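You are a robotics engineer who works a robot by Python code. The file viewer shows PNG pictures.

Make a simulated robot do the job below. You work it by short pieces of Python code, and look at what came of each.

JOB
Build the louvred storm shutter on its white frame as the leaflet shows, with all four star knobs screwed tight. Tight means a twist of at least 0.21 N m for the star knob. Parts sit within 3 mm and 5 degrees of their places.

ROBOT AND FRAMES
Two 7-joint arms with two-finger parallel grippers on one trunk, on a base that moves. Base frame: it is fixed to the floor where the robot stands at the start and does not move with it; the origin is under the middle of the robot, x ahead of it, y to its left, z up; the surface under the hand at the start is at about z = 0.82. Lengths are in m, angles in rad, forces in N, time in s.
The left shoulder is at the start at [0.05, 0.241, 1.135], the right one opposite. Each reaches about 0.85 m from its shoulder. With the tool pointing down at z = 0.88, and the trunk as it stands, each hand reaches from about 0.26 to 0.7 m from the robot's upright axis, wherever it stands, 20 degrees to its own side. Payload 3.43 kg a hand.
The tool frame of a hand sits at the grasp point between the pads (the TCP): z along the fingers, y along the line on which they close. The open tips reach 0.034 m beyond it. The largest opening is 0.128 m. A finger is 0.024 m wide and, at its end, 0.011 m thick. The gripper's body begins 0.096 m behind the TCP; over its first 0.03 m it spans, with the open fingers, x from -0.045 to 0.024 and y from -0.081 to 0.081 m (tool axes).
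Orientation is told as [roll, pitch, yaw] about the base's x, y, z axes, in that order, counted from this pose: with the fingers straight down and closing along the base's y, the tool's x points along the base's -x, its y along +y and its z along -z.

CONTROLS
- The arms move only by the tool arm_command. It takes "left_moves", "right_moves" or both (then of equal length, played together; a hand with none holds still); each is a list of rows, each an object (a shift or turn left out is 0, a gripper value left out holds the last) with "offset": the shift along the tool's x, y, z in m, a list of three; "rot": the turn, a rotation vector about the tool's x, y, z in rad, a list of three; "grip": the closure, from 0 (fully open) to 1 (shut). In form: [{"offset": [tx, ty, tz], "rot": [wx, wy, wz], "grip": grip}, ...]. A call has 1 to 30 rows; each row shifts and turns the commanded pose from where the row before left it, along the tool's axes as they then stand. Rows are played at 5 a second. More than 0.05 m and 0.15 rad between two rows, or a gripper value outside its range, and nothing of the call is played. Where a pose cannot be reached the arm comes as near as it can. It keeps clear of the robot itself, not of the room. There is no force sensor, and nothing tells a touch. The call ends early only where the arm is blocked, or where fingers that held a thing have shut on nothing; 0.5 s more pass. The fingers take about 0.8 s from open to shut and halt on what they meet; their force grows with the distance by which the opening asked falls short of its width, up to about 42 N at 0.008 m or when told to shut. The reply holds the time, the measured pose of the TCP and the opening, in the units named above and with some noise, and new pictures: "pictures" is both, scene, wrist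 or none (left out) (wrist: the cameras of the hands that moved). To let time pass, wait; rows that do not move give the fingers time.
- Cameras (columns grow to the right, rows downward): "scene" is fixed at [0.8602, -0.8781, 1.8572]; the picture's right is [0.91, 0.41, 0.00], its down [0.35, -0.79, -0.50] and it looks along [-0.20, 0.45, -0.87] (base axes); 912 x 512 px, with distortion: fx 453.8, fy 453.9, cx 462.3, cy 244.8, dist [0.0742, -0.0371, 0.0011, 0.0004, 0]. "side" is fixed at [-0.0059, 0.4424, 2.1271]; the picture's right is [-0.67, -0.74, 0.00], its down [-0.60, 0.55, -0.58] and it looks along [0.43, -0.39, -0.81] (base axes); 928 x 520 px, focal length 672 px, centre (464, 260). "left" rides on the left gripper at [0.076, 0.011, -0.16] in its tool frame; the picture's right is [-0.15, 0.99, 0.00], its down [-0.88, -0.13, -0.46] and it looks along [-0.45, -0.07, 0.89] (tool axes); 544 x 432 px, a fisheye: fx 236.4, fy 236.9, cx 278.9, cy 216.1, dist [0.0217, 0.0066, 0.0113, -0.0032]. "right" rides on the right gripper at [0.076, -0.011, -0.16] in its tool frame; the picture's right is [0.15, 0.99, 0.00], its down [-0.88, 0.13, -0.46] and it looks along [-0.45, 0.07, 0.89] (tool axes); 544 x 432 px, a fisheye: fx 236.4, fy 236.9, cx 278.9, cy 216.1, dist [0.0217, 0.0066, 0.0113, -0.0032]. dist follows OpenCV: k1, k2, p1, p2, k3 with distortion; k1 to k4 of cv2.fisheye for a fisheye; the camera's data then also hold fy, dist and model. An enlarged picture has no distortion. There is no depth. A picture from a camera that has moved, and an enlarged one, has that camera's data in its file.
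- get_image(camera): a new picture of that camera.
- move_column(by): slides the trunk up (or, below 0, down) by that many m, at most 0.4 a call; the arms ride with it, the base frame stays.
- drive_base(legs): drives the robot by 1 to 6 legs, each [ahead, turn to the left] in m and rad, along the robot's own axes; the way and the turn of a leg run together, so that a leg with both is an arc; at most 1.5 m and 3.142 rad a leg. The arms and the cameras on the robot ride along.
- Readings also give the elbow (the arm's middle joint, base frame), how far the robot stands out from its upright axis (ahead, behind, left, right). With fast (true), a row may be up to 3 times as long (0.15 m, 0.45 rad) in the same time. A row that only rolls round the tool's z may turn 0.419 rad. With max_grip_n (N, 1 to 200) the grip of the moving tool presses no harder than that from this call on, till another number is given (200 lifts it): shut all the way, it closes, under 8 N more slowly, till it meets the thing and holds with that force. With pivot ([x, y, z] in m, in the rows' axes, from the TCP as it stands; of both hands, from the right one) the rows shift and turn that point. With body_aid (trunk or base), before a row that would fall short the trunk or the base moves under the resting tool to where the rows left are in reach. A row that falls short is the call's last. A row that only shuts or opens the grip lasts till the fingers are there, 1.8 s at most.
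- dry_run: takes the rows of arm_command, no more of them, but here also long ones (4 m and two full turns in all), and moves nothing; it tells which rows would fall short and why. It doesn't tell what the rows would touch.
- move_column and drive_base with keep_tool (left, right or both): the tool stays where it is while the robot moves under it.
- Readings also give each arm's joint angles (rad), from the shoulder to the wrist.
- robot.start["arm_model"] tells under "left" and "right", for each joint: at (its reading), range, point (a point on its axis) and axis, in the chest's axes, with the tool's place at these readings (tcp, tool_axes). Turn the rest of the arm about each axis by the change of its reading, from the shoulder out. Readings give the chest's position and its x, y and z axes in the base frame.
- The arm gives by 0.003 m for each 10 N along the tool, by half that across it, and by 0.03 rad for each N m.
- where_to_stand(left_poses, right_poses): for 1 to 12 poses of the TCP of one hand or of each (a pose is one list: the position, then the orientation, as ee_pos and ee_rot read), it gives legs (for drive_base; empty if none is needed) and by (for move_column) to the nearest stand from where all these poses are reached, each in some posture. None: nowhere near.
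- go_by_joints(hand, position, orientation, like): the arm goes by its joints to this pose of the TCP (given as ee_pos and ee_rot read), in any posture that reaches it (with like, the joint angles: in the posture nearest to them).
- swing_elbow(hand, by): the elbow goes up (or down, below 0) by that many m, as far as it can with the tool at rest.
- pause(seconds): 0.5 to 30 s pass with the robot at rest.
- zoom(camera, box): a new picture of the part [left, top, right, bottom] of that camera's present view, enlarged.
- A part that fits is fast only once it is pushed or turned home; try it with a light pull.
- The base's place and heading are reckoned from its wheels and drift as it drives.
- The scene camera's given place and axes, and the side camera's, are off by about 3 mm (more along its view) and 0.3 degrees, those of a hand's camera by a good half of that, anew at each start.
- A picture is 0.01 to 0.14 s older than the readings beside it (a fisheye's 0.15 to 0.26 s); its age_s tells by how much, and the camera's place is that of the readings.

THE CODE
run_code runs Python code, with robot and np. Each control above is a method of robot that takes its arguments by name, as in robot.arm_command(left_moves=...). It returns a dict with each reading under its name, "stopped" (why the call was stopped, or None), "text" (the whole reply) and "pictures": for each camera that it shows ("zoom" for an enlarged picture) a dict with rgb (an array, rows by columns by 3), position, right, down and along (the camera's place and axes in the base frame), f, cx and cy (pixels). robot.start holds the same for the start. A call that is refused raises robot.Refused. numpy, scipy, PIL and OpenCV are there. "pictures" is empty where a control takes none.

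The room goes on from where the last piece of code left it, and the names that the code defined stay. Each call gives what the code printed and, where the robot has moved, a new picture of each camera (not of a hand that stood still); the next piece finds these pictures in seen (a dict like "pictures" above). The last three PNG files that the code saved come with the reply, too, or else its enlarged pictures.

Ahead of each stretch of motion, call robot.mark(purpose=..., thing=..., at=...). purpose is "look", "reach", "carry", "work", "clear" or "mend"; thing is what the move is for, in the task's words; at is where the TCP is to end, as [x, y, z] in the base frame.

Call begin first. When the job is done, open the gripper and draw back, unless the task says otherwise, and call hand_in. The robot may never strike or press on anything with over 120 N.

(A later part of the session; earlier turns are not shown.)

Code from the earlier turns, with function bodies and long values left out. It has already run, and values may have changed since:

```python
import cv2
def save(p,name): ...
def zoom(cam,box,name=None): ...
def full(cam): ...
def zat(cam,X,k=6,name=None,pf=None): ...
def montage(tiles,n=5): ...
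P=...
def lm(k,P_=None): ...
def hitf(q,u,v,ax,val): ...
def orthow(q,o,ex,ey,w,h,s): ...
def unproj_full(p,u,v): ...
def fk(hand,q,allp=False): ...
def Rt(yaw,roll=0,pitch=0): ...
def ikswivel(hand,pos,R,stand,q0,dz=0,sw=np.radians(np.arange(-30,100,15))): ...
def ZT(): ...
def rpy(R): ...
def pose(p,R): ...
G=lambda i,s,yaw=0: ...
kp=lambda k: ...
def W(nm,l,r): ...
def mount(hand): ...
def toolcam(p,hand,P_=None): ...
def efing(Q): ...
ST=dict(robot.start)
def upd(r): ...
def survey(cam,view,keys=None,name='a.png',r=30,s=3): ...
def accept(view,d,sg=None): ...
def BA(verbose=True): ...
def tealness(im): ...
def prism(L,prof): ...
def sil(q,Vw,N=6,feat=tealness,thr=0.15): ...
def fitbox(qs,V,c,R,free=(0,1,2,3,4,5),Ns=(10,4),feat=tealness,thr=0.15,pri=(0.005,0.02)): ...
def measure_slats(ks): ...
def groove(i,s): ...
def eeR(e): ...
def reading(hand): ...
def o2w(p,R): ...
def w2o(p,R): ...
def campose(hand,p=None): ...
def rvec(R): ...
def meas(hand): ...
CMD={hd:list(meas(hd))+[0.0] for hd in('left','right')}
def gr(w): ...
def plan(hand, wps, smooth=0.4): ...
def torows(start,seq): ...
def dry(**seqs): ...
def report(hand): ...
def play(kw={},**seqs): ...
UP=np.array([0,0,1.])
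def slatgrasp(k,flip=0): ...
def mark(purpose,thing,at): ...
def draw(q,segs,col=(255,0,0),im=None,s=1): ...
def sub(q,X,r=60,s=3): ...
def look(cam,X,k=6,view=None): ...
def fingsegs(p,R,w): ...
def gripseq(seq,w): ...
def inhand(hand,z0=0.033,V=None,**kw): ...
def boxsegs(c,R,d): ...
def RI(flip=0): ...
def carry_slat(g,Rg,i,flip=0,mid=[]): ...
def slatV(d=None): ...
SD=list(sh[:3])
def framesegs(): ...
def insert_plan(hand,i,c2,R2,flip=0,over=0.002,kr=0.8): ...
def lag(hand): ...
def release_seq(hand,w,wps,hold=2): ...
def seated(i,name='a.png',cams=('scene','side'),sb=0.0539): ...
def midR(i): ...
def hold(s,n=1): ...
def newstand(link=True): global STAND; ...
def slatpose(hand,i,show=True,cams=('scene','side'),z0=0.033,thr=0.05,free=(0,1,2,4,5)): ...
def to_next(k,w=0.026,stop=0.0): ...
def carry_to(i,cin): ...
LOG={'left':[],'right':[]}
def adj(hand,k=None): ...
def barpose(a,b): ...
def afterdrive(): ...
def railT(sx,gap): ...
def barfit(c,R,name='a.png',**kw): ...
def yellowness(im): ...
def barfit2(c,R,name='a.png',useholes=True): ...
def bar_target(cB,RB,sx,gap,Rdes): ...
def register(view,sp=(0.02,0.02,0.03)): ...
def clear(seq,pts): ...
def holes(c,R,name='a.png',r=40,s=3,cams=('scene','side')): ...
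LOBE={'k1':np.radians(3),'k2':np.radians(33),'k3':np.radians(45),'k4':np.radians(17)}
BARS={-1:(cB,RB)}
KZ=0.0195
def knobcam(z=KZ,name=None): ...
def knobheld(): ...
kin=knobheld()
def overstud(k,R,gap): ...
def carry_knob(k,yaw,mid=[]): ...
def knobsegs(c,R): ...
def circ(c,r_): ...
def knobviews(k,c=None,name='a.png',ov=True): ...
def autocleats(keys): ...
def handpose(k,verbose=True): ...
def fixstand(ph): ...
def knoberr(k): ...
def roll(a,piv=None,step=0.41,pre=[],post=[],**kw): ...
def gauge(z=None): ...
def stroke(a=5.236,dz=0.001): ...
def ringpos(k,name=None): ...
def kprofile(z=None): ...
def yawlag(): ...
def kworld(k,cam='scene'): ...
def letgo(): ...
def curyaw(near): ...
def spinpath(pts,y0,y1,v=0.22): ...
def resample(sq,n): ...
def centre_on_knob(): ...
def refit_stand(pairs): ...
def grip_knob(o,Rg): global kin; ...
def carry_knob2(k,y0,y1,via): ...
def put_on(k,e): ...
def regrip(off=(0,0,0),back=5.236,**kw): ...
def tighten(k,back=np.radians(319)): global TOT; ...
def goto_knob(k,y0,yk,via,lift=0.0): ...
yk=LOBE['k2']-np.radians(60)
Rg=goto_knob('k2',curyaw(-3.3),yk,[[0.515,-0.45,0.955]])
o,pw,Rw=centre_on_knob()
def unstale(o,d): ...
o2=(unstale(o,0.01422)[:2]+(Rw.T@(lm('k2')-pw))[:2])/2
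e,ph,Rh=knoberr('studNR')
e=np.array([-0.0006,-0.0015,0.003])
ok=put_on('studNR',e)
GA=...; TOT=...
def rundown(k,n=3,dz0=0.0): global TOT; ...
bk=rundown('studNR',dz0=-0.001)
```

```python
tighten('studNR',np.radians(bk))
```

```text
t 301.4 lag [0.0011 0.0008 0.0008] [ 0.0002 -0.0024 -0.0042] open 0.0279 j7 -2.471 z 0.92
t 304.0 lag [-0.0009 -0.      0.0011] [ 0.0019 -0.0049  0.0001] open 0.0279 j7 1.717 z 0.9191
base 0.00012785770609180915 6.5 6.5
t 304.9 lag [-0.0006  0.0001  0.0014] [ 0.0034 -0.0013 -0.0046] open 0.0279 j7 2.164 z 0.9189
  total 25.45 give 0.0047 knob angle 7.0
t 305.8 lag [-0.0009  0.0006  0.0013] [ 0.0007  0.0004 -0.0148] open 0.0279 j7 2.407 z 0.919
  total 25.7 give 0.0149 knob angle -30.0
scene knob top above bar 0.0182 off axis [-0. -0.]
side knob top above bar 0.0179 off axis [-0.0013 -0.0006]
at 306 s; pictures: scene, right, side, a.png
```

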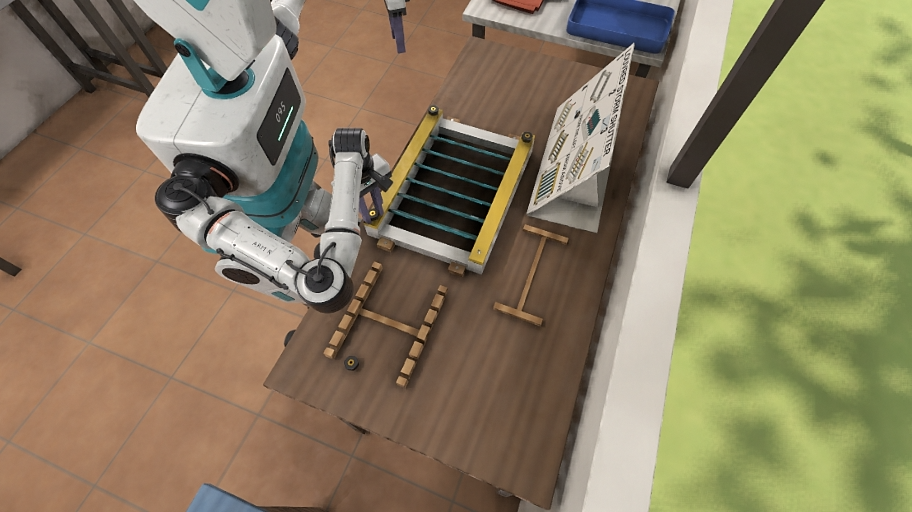

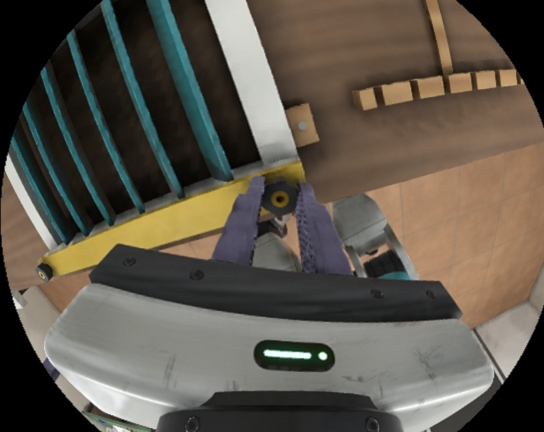

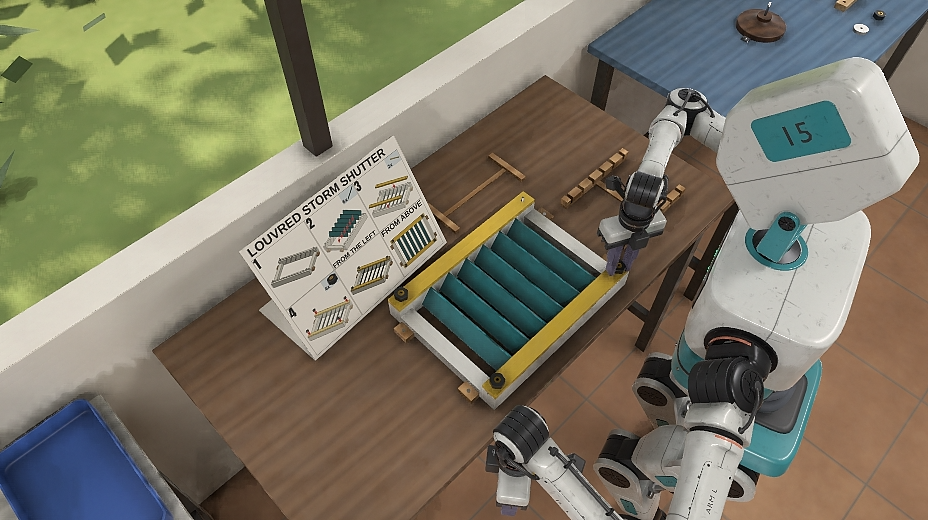

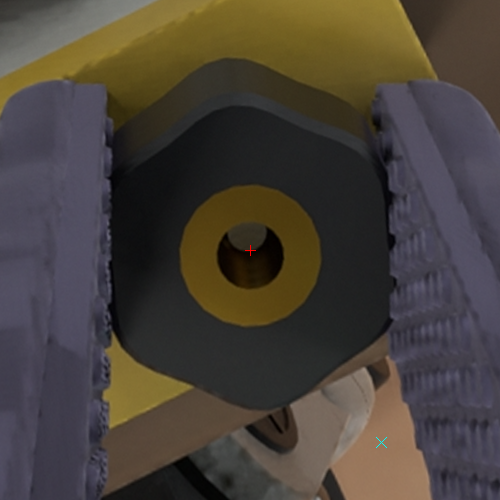

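```python
def knobcam(z=KZ,name=None):
    pf=toolcam(full('right'),'right');q=toolcam(zat('right',np.array([0,0,z]),6,pf=pf),'right')
    s=0.0001;w=0.05;im=orthow(q,np.array([w/2,-w/2,z]),np.array([0,1.,0]),np.array([-1.,0,0]),w,w,s);f=im.astype(np.float32)
    m=((f[...,0]-f[...,2])/(f[...,0]+f[...,2]+8)>0.17)
    nl,lab,stt,cen=cv2.connectedComponentsWithStats(m.astype(np.uint8));best=None
    for j in range(1,nl):
        x,y,ww,hh,a=stt[j]
        if 110<ww<170 and 110<hh<170 and np.linalg.norm(cen[j]-250)<110: best=j
    out=None
    if best:
        cnt=max(cv2.findContours((lab==best).astype(np.uint8),cv2.RETR_EXTERNAL,cv2.CHAIN_APPROX_NONE)[0],key=len);M=cv2.moments(cnt)
        u,v=M['m10']/M['m00'],M['m01']/M['m00'];out=np.array([w/2-v*s,-w/2+u*s,2*np.sqrt(M['m00']/np.pi)*s])
        cv2.drawMarker(im,(int(round(u)),int(round(v))),(0,255,255),1,10)
    cv2.drawMarker(im,(250,250),(255,0,0),0,10)
    if name: save(im,name)
    return out,im
letgo();LOG['right']=[];adj('right')
yk=LOBE['k4']
Rg=goto_knob('k4',curyaw(-3.57),yk,[[0.42,-0.41,0.96],[0.515,-0.56,0.955]],0.024)
o,pw,Rw=centre_on_knob();print(Rw.T@(lm('k4')-pw),unstale(o,0.01372))
```

```text
lag held [-0.0148 -0.0148] free [0.0052 0.0023]
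adj [-0.0009  0.     -0.0011  0.0005  0.0006 -0.0024]
21 every row is in reach
right cmd(w) [ 0.5192 -0.7247  0.8808] [0.     0.     0.2967] | read-cmd [0.0007 0.0002 0.0017] [-0.0001 -0.0063  0.0022] | cam-cmd [0.0006 0.0006 0.0025] [-0.0003 -0.0032  0.0028] | open 0.0475 q [1.236, 1.588, -1.309, 2.075, -1.604, 1.503, -2.655] chest [0.0649, -0.409, 1.1389] t 311.2
adj [ 0.0005  0.0002  0.0013 -0.0011 -0.0024  0.001 ]
0.045558177384270926 [0.0025 0.0014 0.0136]
[ 0.0009 -0.0001  0.0456] [0.0021 0.0015 1.0057]
at 311 s; pictures: scene, right, side, a.png
```

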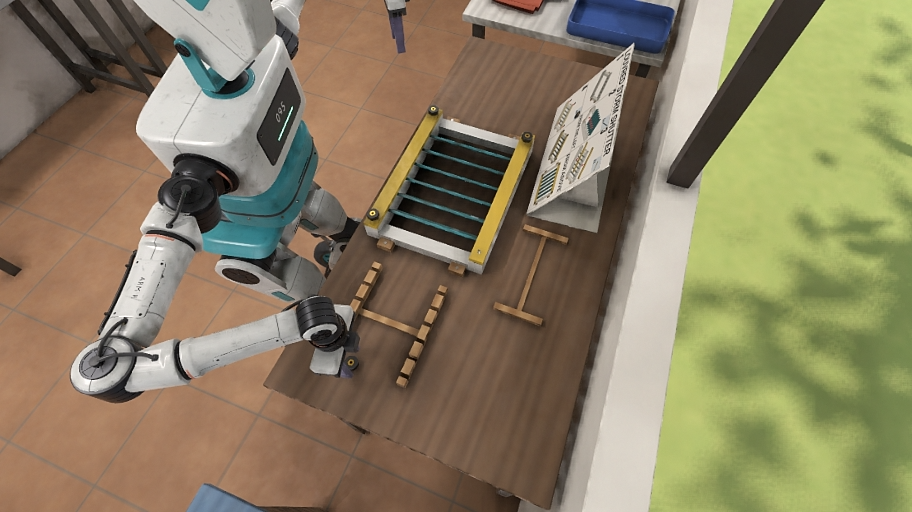

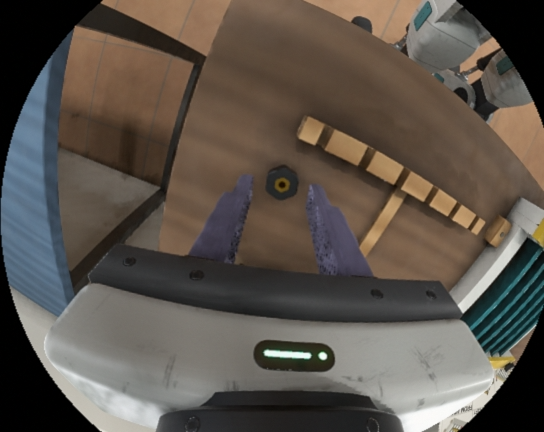

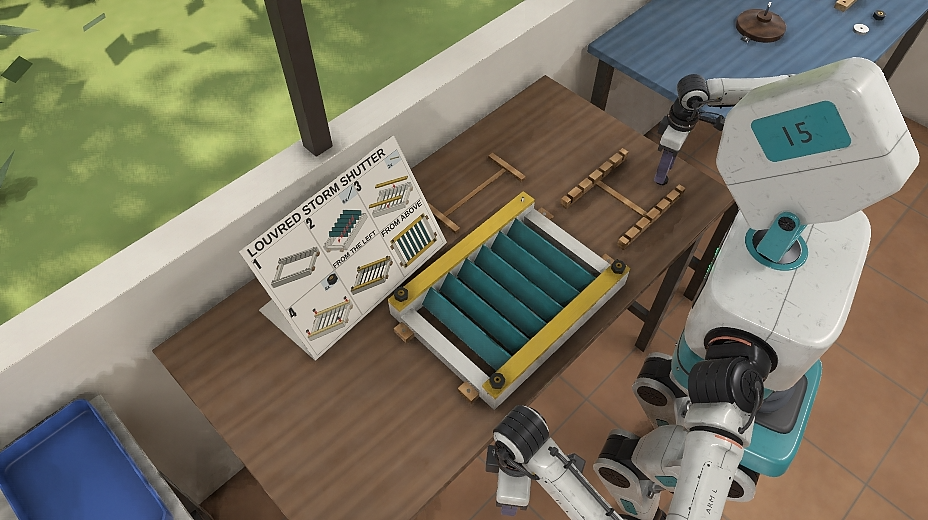

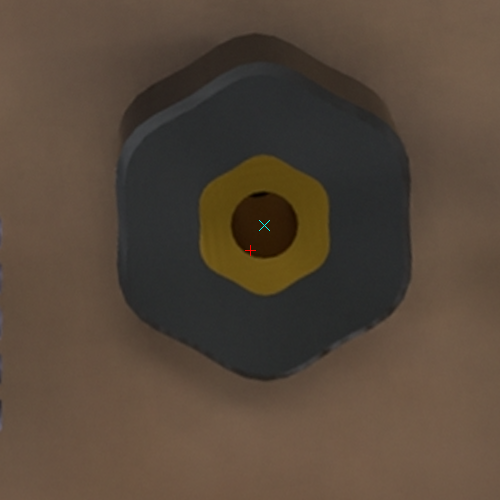

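```python
grip_knob(np.array([0.0019,0.0014]),Rg)
carry_knob2('studFR',yk,0.22,[[0.53,-0.70,0.955]])
print(knobcam(kin[2])[0])
print(robot.dry_run(right_moves=[{'offset':[0,0,0.012]}]+[{'rot':[0,0,0.4]}]*13)['text'])
e,ph,Rh=knoberr('studFR');knobviews('studFR',ph+Rh@kin)
```

```text
right cmd(w) [ 0.5175 -0.7237  0.8568] [0.     0.     0.2967] | read-cmd [ 0.0007  0.0008 -0.001 ] [-0.0019 -0.0006  0.0012] | cam-cmd [ 0.0004 -0.0004  0.0009] [-0.0022  0.0005  0.0017] | open 0.0302 q [1.185, 1.58, -1.344, 2.07, -1.646, 1.431, -2.646] chest [0.0649, -0.409, 1.1389] t 313.4
adj [ 0.0003  0.0001  0.0001 -0.0007 -0.0003  0.0007]
in hand [ 0.0004 -0.      0.0194]
16 every row is in reach 0.14959167134768292
right cmd(w) [ 0.6818 -0.3717  0.9357] [0.   0.   0.22] | read-cmd [ 0.0001 -0.0005 -0.0007] [-0.0007 -0.0012  0.0009] | cam-cmd [-0.0001 -0.0017  0.0006] [-0.0003 -0.0011  0.0014] | open 0.0301 q [1.522, 0.288, -1.339, 0.981, -1.735, 1.724, -2.391] chest [0.0649, -0.4089, 1.1387] t 317.0
adj [ 0.     -0.0004  0.     -0.0001 -0.0004 -0.    ]
[5.411, -0.524]
[ 0.0004 -0.      0.0137]
every row is in reach
hand shift [ 0.002   0.0006 -0.     -0.     -0.      0.0002] ['clFR'] res [-0.1 -0. ] [71]
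knob bottom - stud [ 0.0021 -0.0004  0.0029] tilt [-0.0008 -0.001 ]
at 317 s; pictures: scene, right, side, a.png
```

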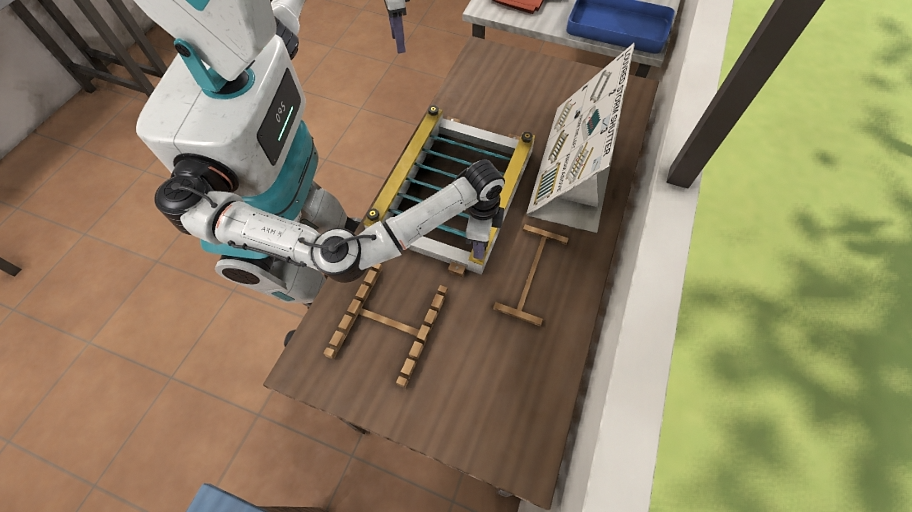

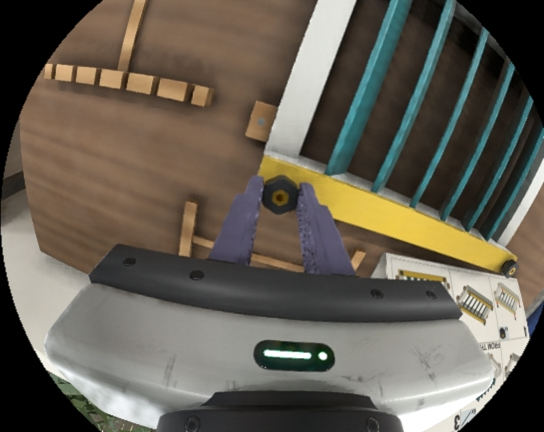

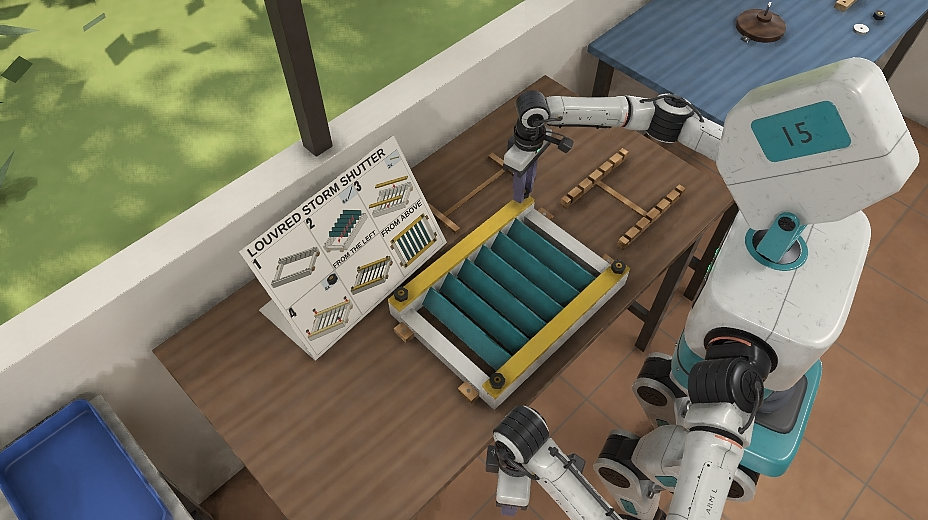

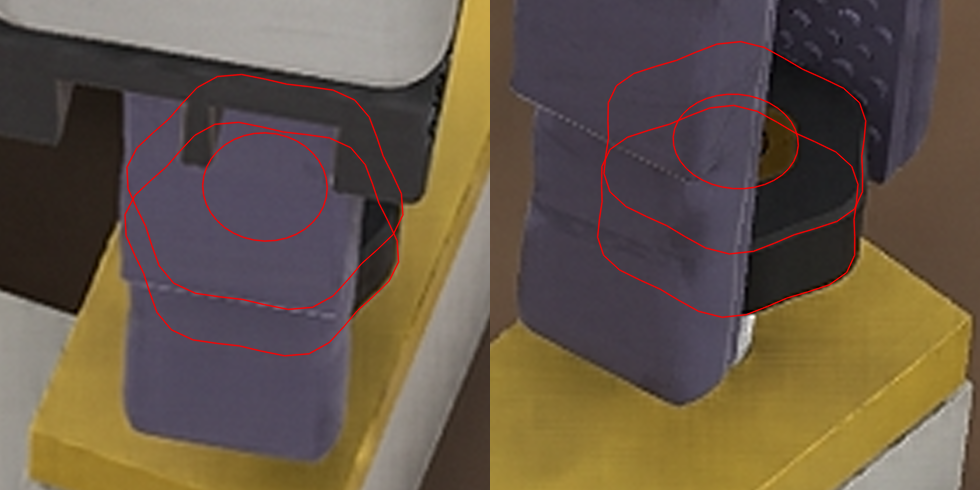

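```python
fixstand(ph)
ok=put_on('studFR',e);print(ok)
if ok:
    mark('work','star knob',overstud('studFR',Rt(0),-0.012))
    GA=[gauge()];roll(5.15,kin,post=[{}]);GA.append(gauge());TOT=5.15
    save(np.hstack(GA),'b.png');ringpos('studFR')
```

```text
right cmd(w) [ 0.6817 -0.371   0.9293] [-0.0002 -0.0003  0.22  ] | read-cmd [ 0.0007 -0.0014  0.0002] [-0.0006 -0.0008  0.0009] | cam-cmd [-0.0005 -0.0017 -0.0003] [0.0003 0.0012 0.0031] | open 0.0301 q [1.511, 0.293, -1.34, 0.998, -1.737, 1.716, -2.381] chest [0.065, -0.4089, 1.1387] t 318.3
[ 0.0002 -0.0016  0.    ]
hand shift [-0.0003  0.0009  0.     -0.      0.     -0.0004] ['clFR'] res [-0. -0.] [70]
knob bottom - stud [-0.0002 -0.     -0.0035] tilt [-0.0003 -0.0001]
[ 0.0004 -0.      0.0137]
right cmd(w) [ 0.6818 -0.371   0.9231] [-0.0002 -0.0003  0.22  ] | read-cmd [-0.0003  0.0007  0.0008] [-0.0026 -0.0013  0.0009] | cam-cmd [ 0.0009 -0.001   0.0015] [-0.0021 -0.0017  0.0023] | open 0.0301 q [1.503, 0.291, -1.344, 0.995, -1.74, 1.707, -2.382] chest [0.0647, -0.409, 1.1388] t 319.2
(array([-0.0003, -0.0002, -0.0011]), array([ 0.0026, -0.0009, -0.0016]))
hand shift [-0.0002 -0.0004 -0.     -0.      0.     -0.0007] ['clFR'] res [-0. -0.] [69]
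knob bottom - stud [ 0.0003  0.0001 -0.0085] tilt [-0.0028 -0.0012]
True
knob in hand [ 0.0004 -0.      0.0137] ring 0.01371
t 322.1 lag [ 0.0002  0.0003 -0.0005] [ 0.0018 -0.0025 -0.001 ] open 0.0301 j7 2.733 z 0.9236
knob in hand [ 0.0004 -0.      0.0137] ring 0.01366
scene knob top above bar 0.0214 off axis [-0. -0.]
at 322 s; pictures: scene, right, side, a.png, b.png
```

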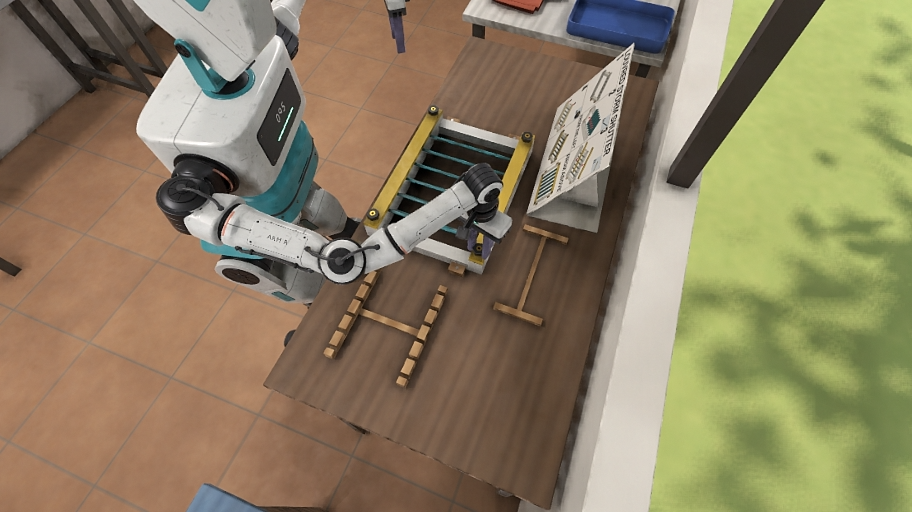

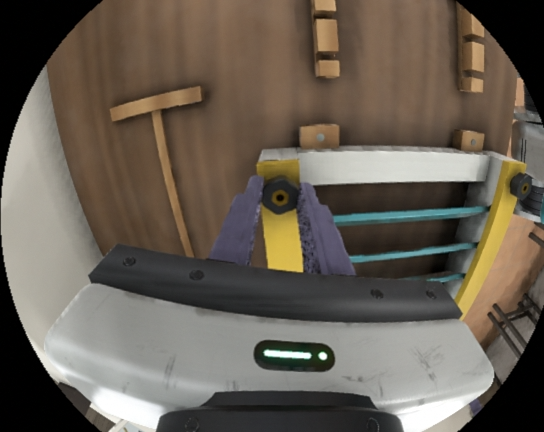

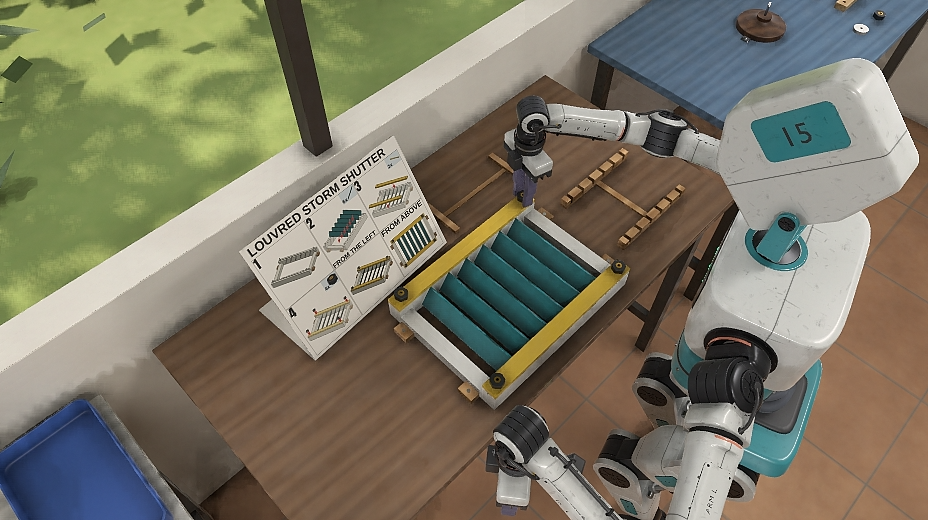

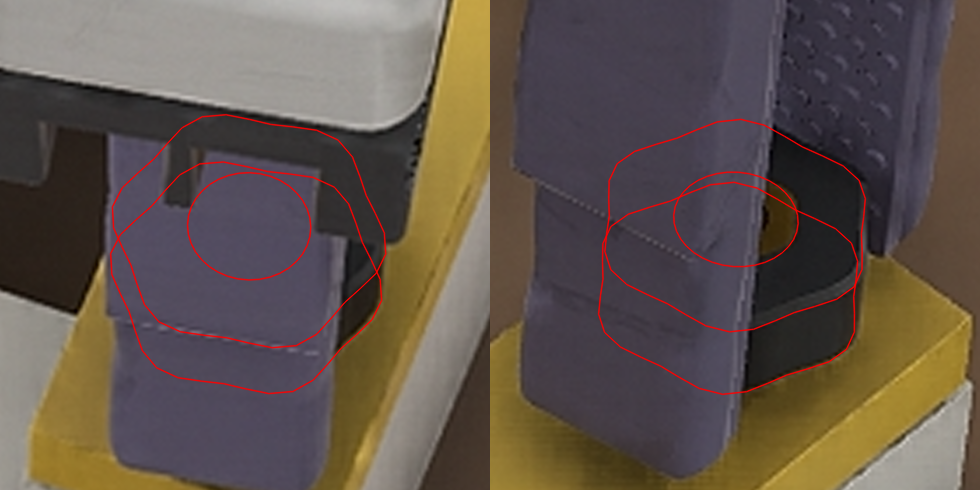

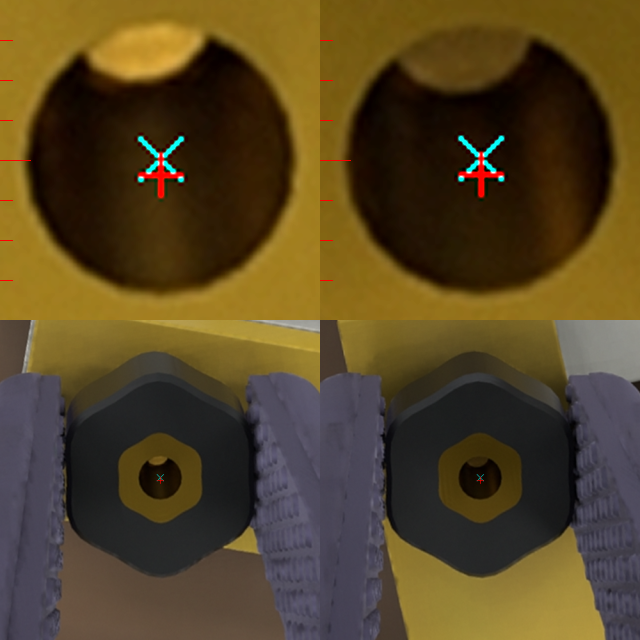

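```python
bk=rundown('studFR',dz0=-0.0005)
```

```text
t 327.6 lag [ 0.0006 -0.0004 -0.0006] [-0.0033 -0.0009  0.0014] open 0.029 j7 -2.459 z 0.9242
t 330.9 lag [0.     0.0004 0.0001] [ 0.0036 -0.0005  0.0025] open 0.0282 j7 2.738 z 0.9227
knob in hand [ 0.0001 -0.      0.0137] ring 0.01368
t 336.6 lag [ 0.0009 -0.0004 -0.0002] [-0.0039  0.0029 -0.0067] open 0.0297 j7 -2.47 z 0.923
t 340.0 lag [-0.0004 -0.0007  0.0005] [-0.0024 -0.0005  0.0057] open 0.0297 j7 2.737 z 0.9215
knob in hand [-0.0003  0.      0.0137] ring 0.01367
t 345.7 lag [ 0.0008  0.     -0.0008] [-0.0002  0.     -0.005 ] open 0.0299 j7 -2.463 z 0.9228
t 349.1 lag [ 0.0002 -0.0001  0.0002] [ 0.0008  0.002  -0.0006] open 0.0299 j7 2.735 z 0.921
knob in hand [-0.001  -0.      0.0137] ring 0.01366
scene knob top above bar 0.0189 off axis [-0. -0.]
20.858 [0.0301, 0.0282, 0.0297, 0.0299] flat phase 29.0 back 299.0
at 349 s; pictures: scene, side, a.png
```

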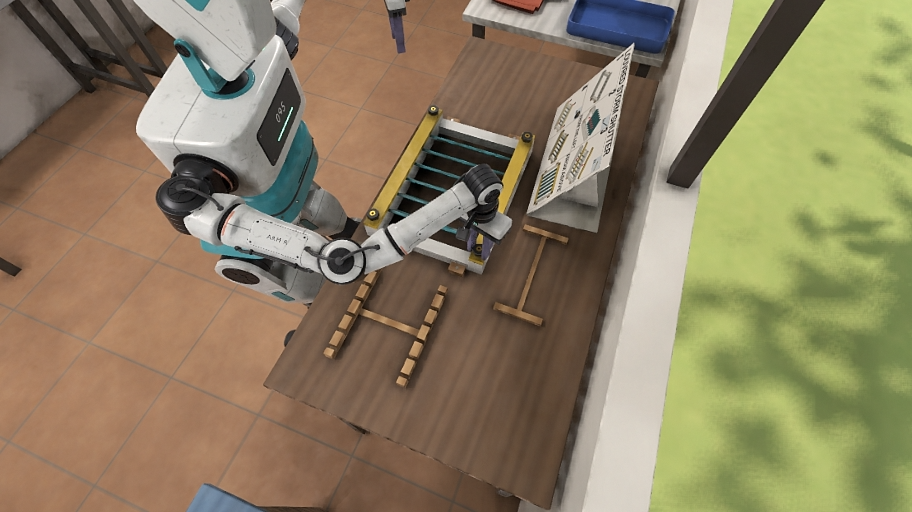

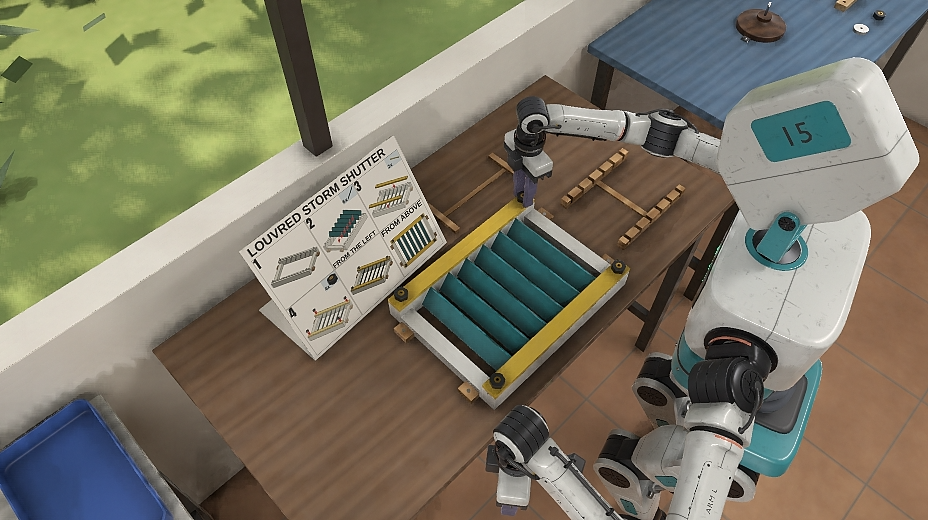

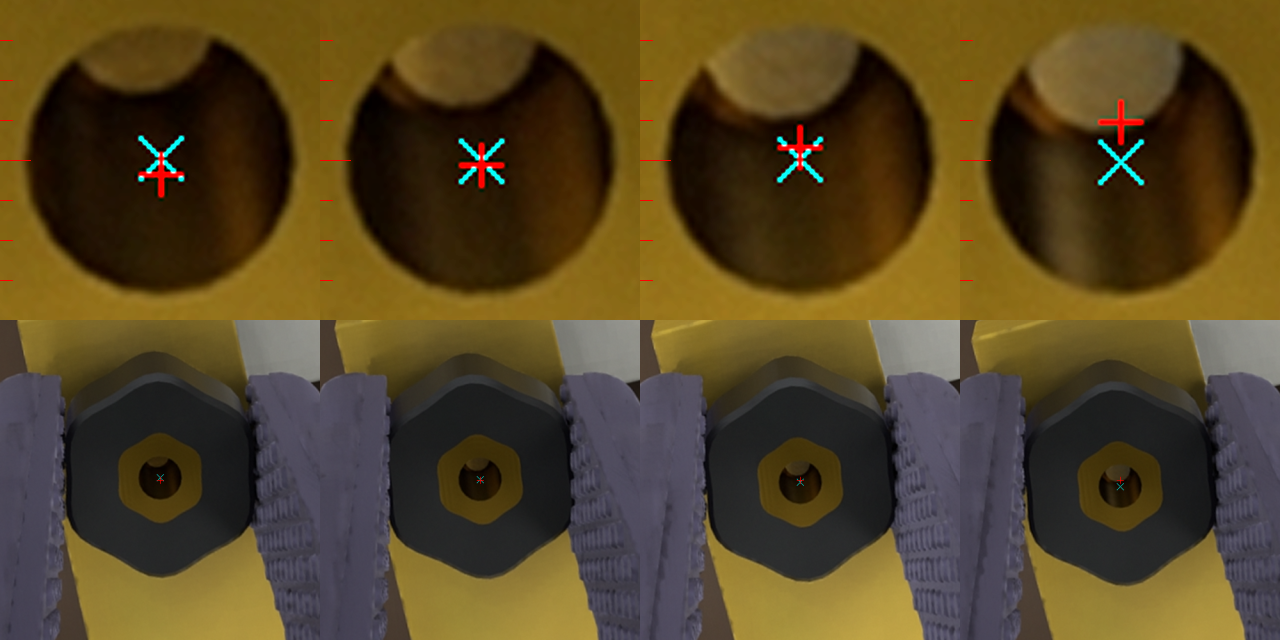

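```python
tighten('studFR',np.radians(bk))
```

```text
t 353.9 lag [-0.0007 -0.0003 -0.0013] [ 0.0018  0.0002 -0.0026] open 0.0277 j7 -2.445 z 0.9225
t 356.5 lag [ 0.0004  0.0002 -0.0004] [ 0.0008 -0.0019 -0.0022] open 0.0276 j7 1.672 z 0.921
base -0.0022005644444861357 6.5 6.0
t 357.5 lag [0.     0.0003 0.0005] [ 0.0002 -0.0012 -0.0059] open 0.0276 j7 2.112 z 0.9201
  total 25.45 give 0.0037 knob angle 6.5
t 358.4 lag [ 0.0001  0.0003 -0.0003] [ 0.0031 -0.0014 -0.0091] open 0.0276 j7 2.358 z 0.9209
  total 25.7 give 0.0069 knob angle 6.5
t 359.1 lag [-0.0001 -0.0003  0.0002] [ 0.0051 -0.0008 -0.0184] open 0.0276 j7 2.51 z 0.9204
  total 25.86 give 0.0162 knob angle 7.0
scene knob top above bar 0.0181 off axis [-0. -0.]
side knob top above bar 0.0181 off axis [0.0008 0.0007]
at 359 s; pictures: scene, right, side, a.png
```

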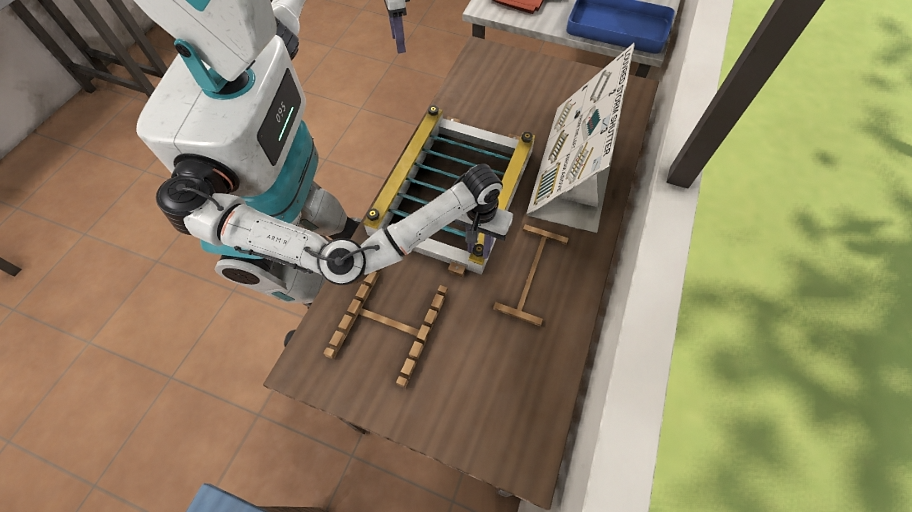

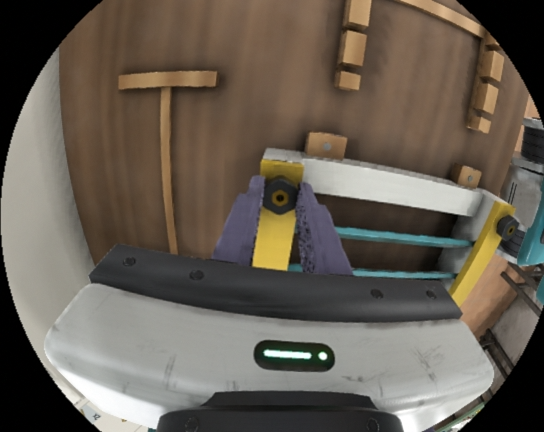

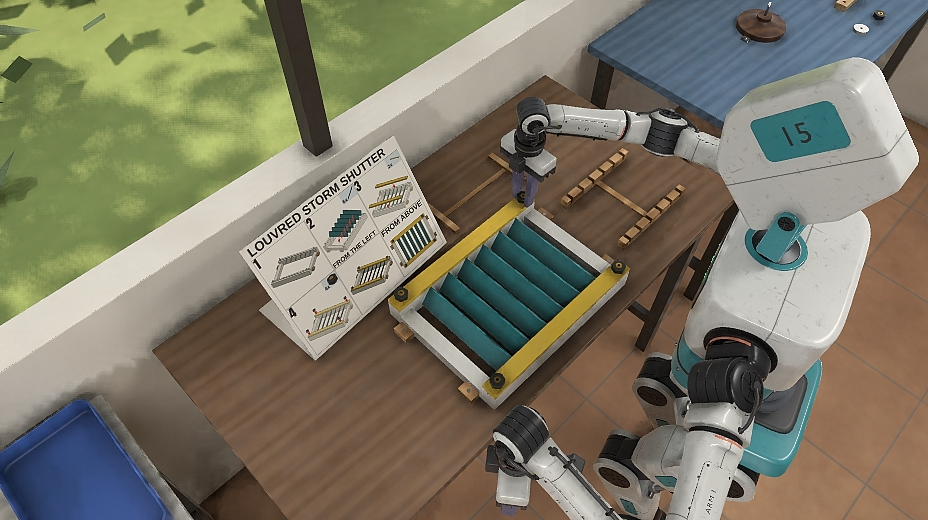

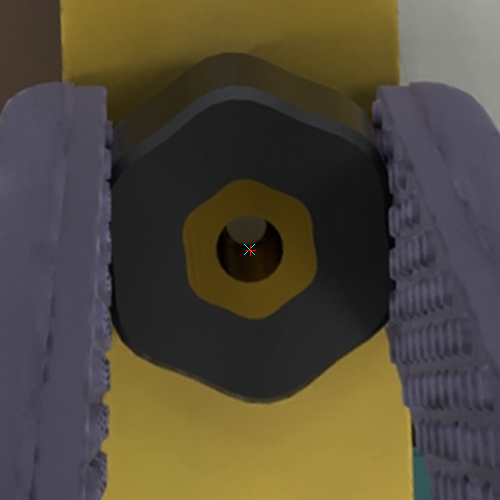

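```python
pw,Rw=o2w(*CMD['right'][:2]);print(pw)
letgo()
pw,Rw=o2w(*CMD['right'][:2])
tgt=pw+np.array([-0.10,-0.15,0.10])
sq=plan('right',[(pw+UP*0.04,Rw,None,0.1),(tgt,Rw,None,0.2)])
print(dry(right=sq))
```

```text
[ 0.6814 -0.3711  0.9206]
lag held [-0.0192 -0.0177] free [ 0.0018 -0.001 ]
every row is in reach
at 360 s; pictures: scene, right, side
```

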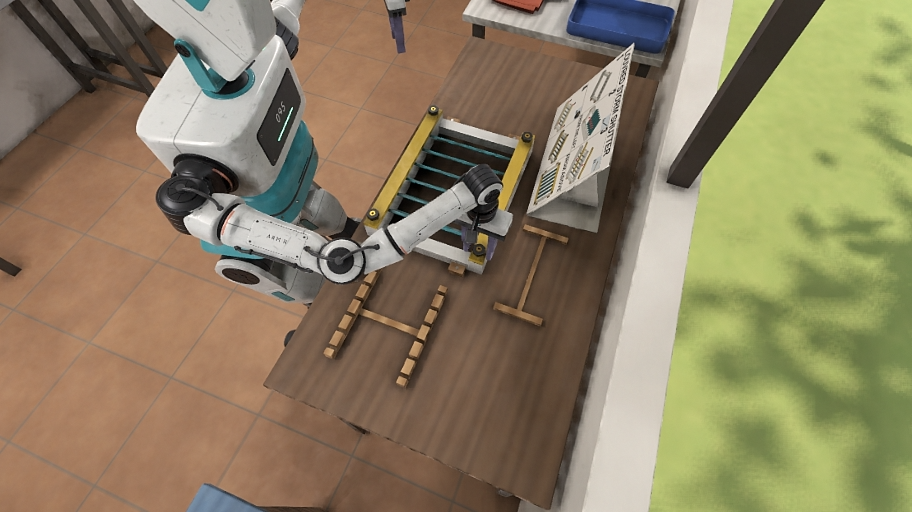

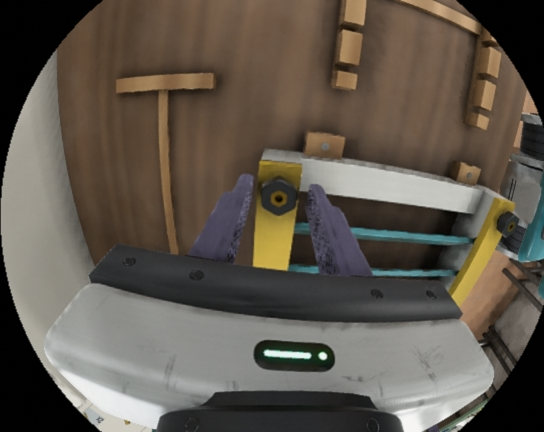

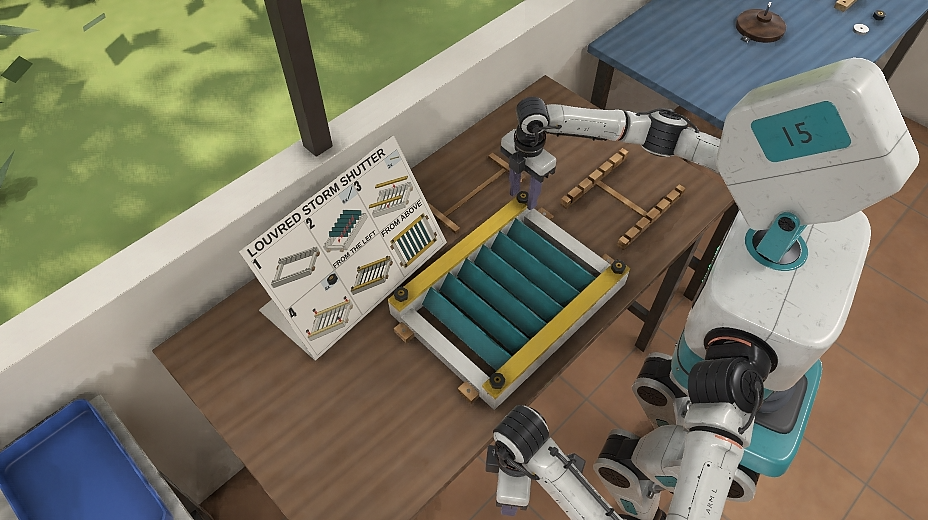

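```python
sq=plan('right',[(pw+UP*0.04,Rw,None,0.1),(tgt,Rw,0.10,0.2)])
mark('clear','star knob',tgt)
play(right=sq)
for k in ('studFL','studNL','studNR','studFR'):
    print(k);ringpos(k)
zoom('side',[385,175,645,415],'a.png')
zoom('scene',[350,90,560,290],'b.png')
zoom('side',[235,130,455,365],'c.png')
```

```text
right cmd(w) [ 0.5814 -0.5211  1.0206] [-0.0004  0.0001  1.5697] | read-cmd [-0.0015  0.0001  0.0004] [ 0.0051 -0.0006  0.0012] | cam-cmd [-0.0009  0.0004  0.0007] [0.0056 0.0003 0.0015] | open 0.101 q [1.796, 0.887, -1.491, 1.752, -1.379, 1.789, 2.761] chest [0.0641, -0.4091, 1.1369] t 362.4
studFL
scene knob top above bar 0.0180 off axis [0.0001 0.    ]
side knob top above bar 0.0181 off axis [0. 0.]
studNL
scene knob top above bar 0.0178 off axis [0. 0.]
side knob top above bar 0.0178 off axis [-0.0001 -0.0001]
studNR
side knob top above bar 0.0178 off axis [-0. -0.]
studFR
scene knob top above bar 0.0182 off axis [-0. -0.]
side knob top above bar 0.0180 off axis [0. 0.]
at 362 s; pictures: scene, right, side, a.png, b.png, c.png
```

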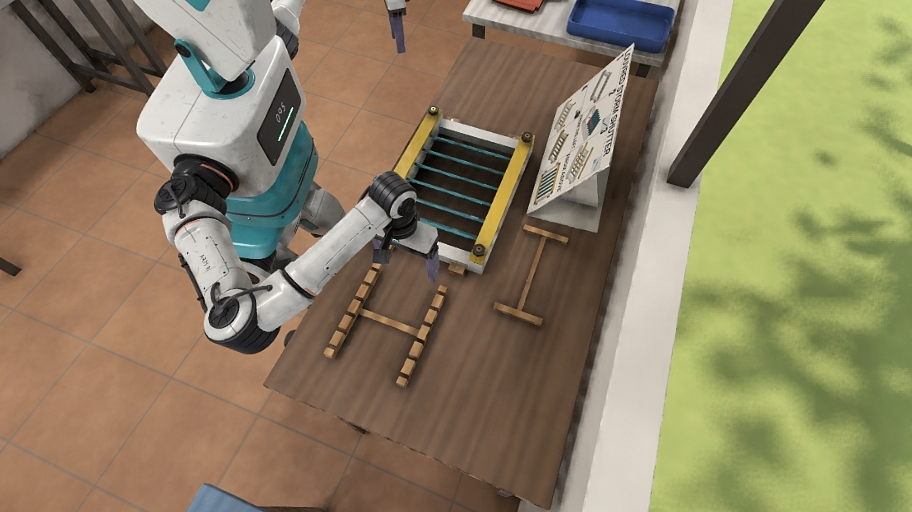

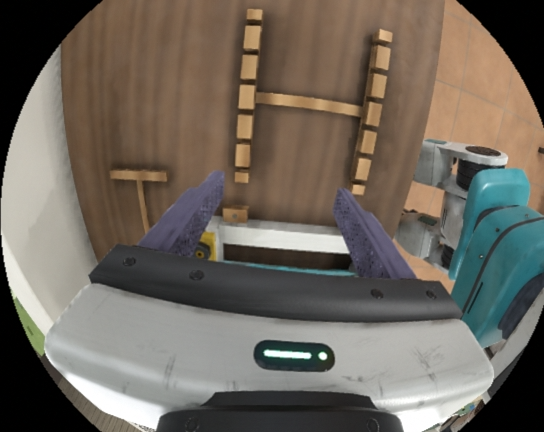

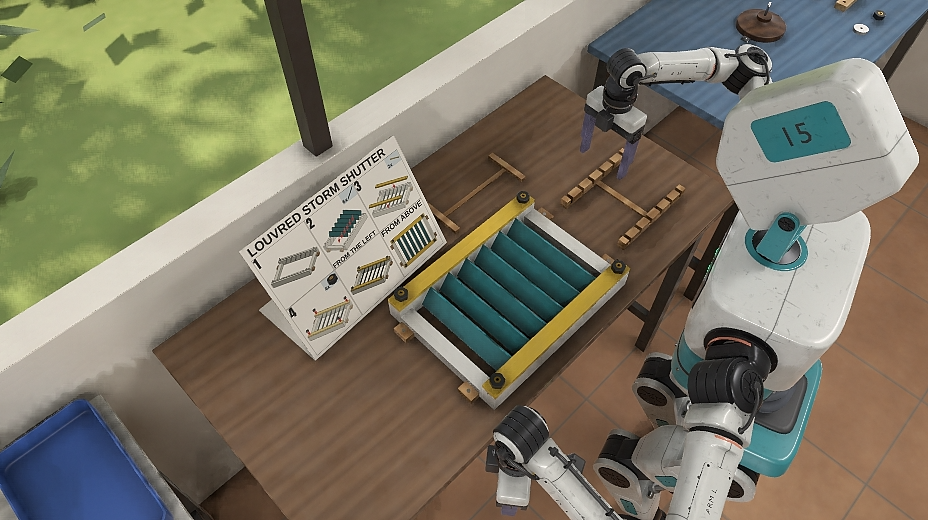

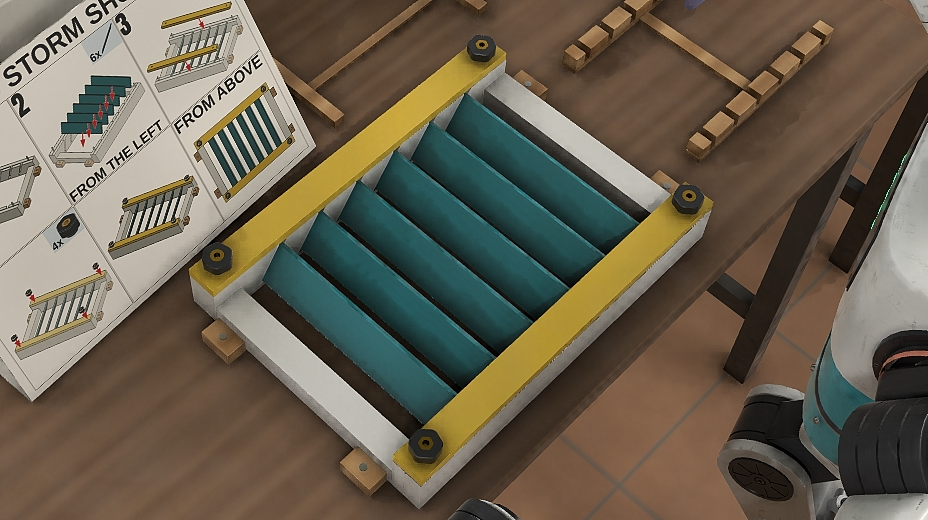

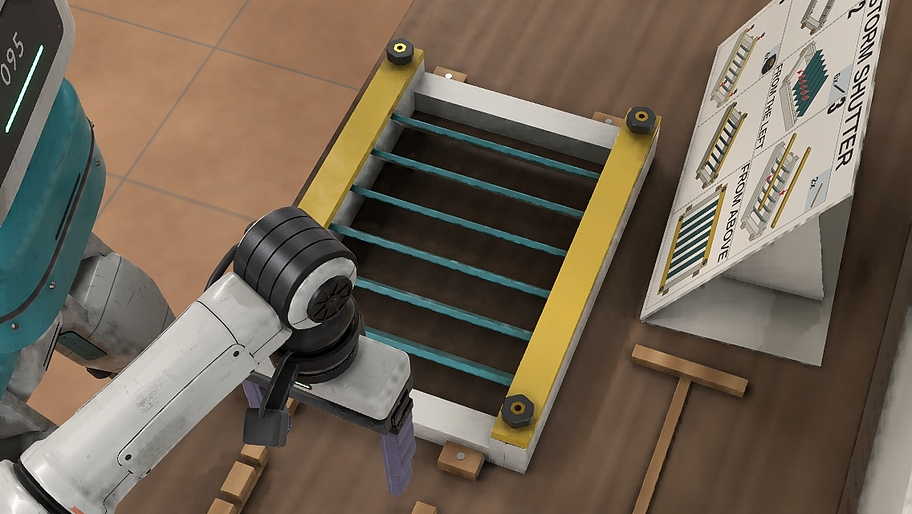

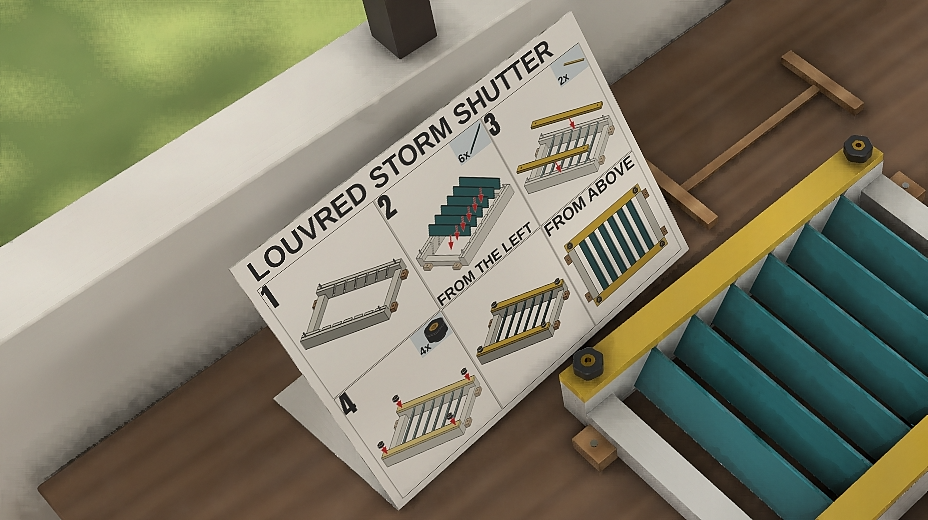

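```python
print(BARS.keys() if hasattr(BARS,'keys') else len(BARS))
it=BARS.items() if hasattr(BARS,'items') else enumerate(BARS)
for (k,v),nm in zip(it,('b.png','c.png')):
    try: barfit2(v[0],v[1],nm,useholes=False)
    except Exception as e: print(k,e)
print(P['stud'])
R=RI();tl=[]
for i in range(6):
    c=groove(i,0.0539-SD[2]/2)
    for sx in (1,-1):
        X=c+R[:,0]*0.11*sx;tl.append(draw(sub(look('side',X),X,80,2),boxsegs(c,R,SD)))
save(montage(tl,4),'a.png')
```

```text
dict_keys([-1, 1])
holes [] [] [34, 3, 95, 55] 0.26 shift [ 0.     -0.     -0.0001 -0.0001  0.    ] ends in frame [-0.1436  0.1959  0.8831] [-0.1431 -0.1972  0.8831]
holes [] [] [44, 69, 78, 54] 0.24 shift [-0.      0.     -0.     -0.0001  0.0002] ends in frame [0.1427 0.1973 0.8837] [ 0.1443 -0.1958  0.8834]
[0.1439 0.1966 0.8953]
at 362 s; pictures: b.png, c.png, a.png
```

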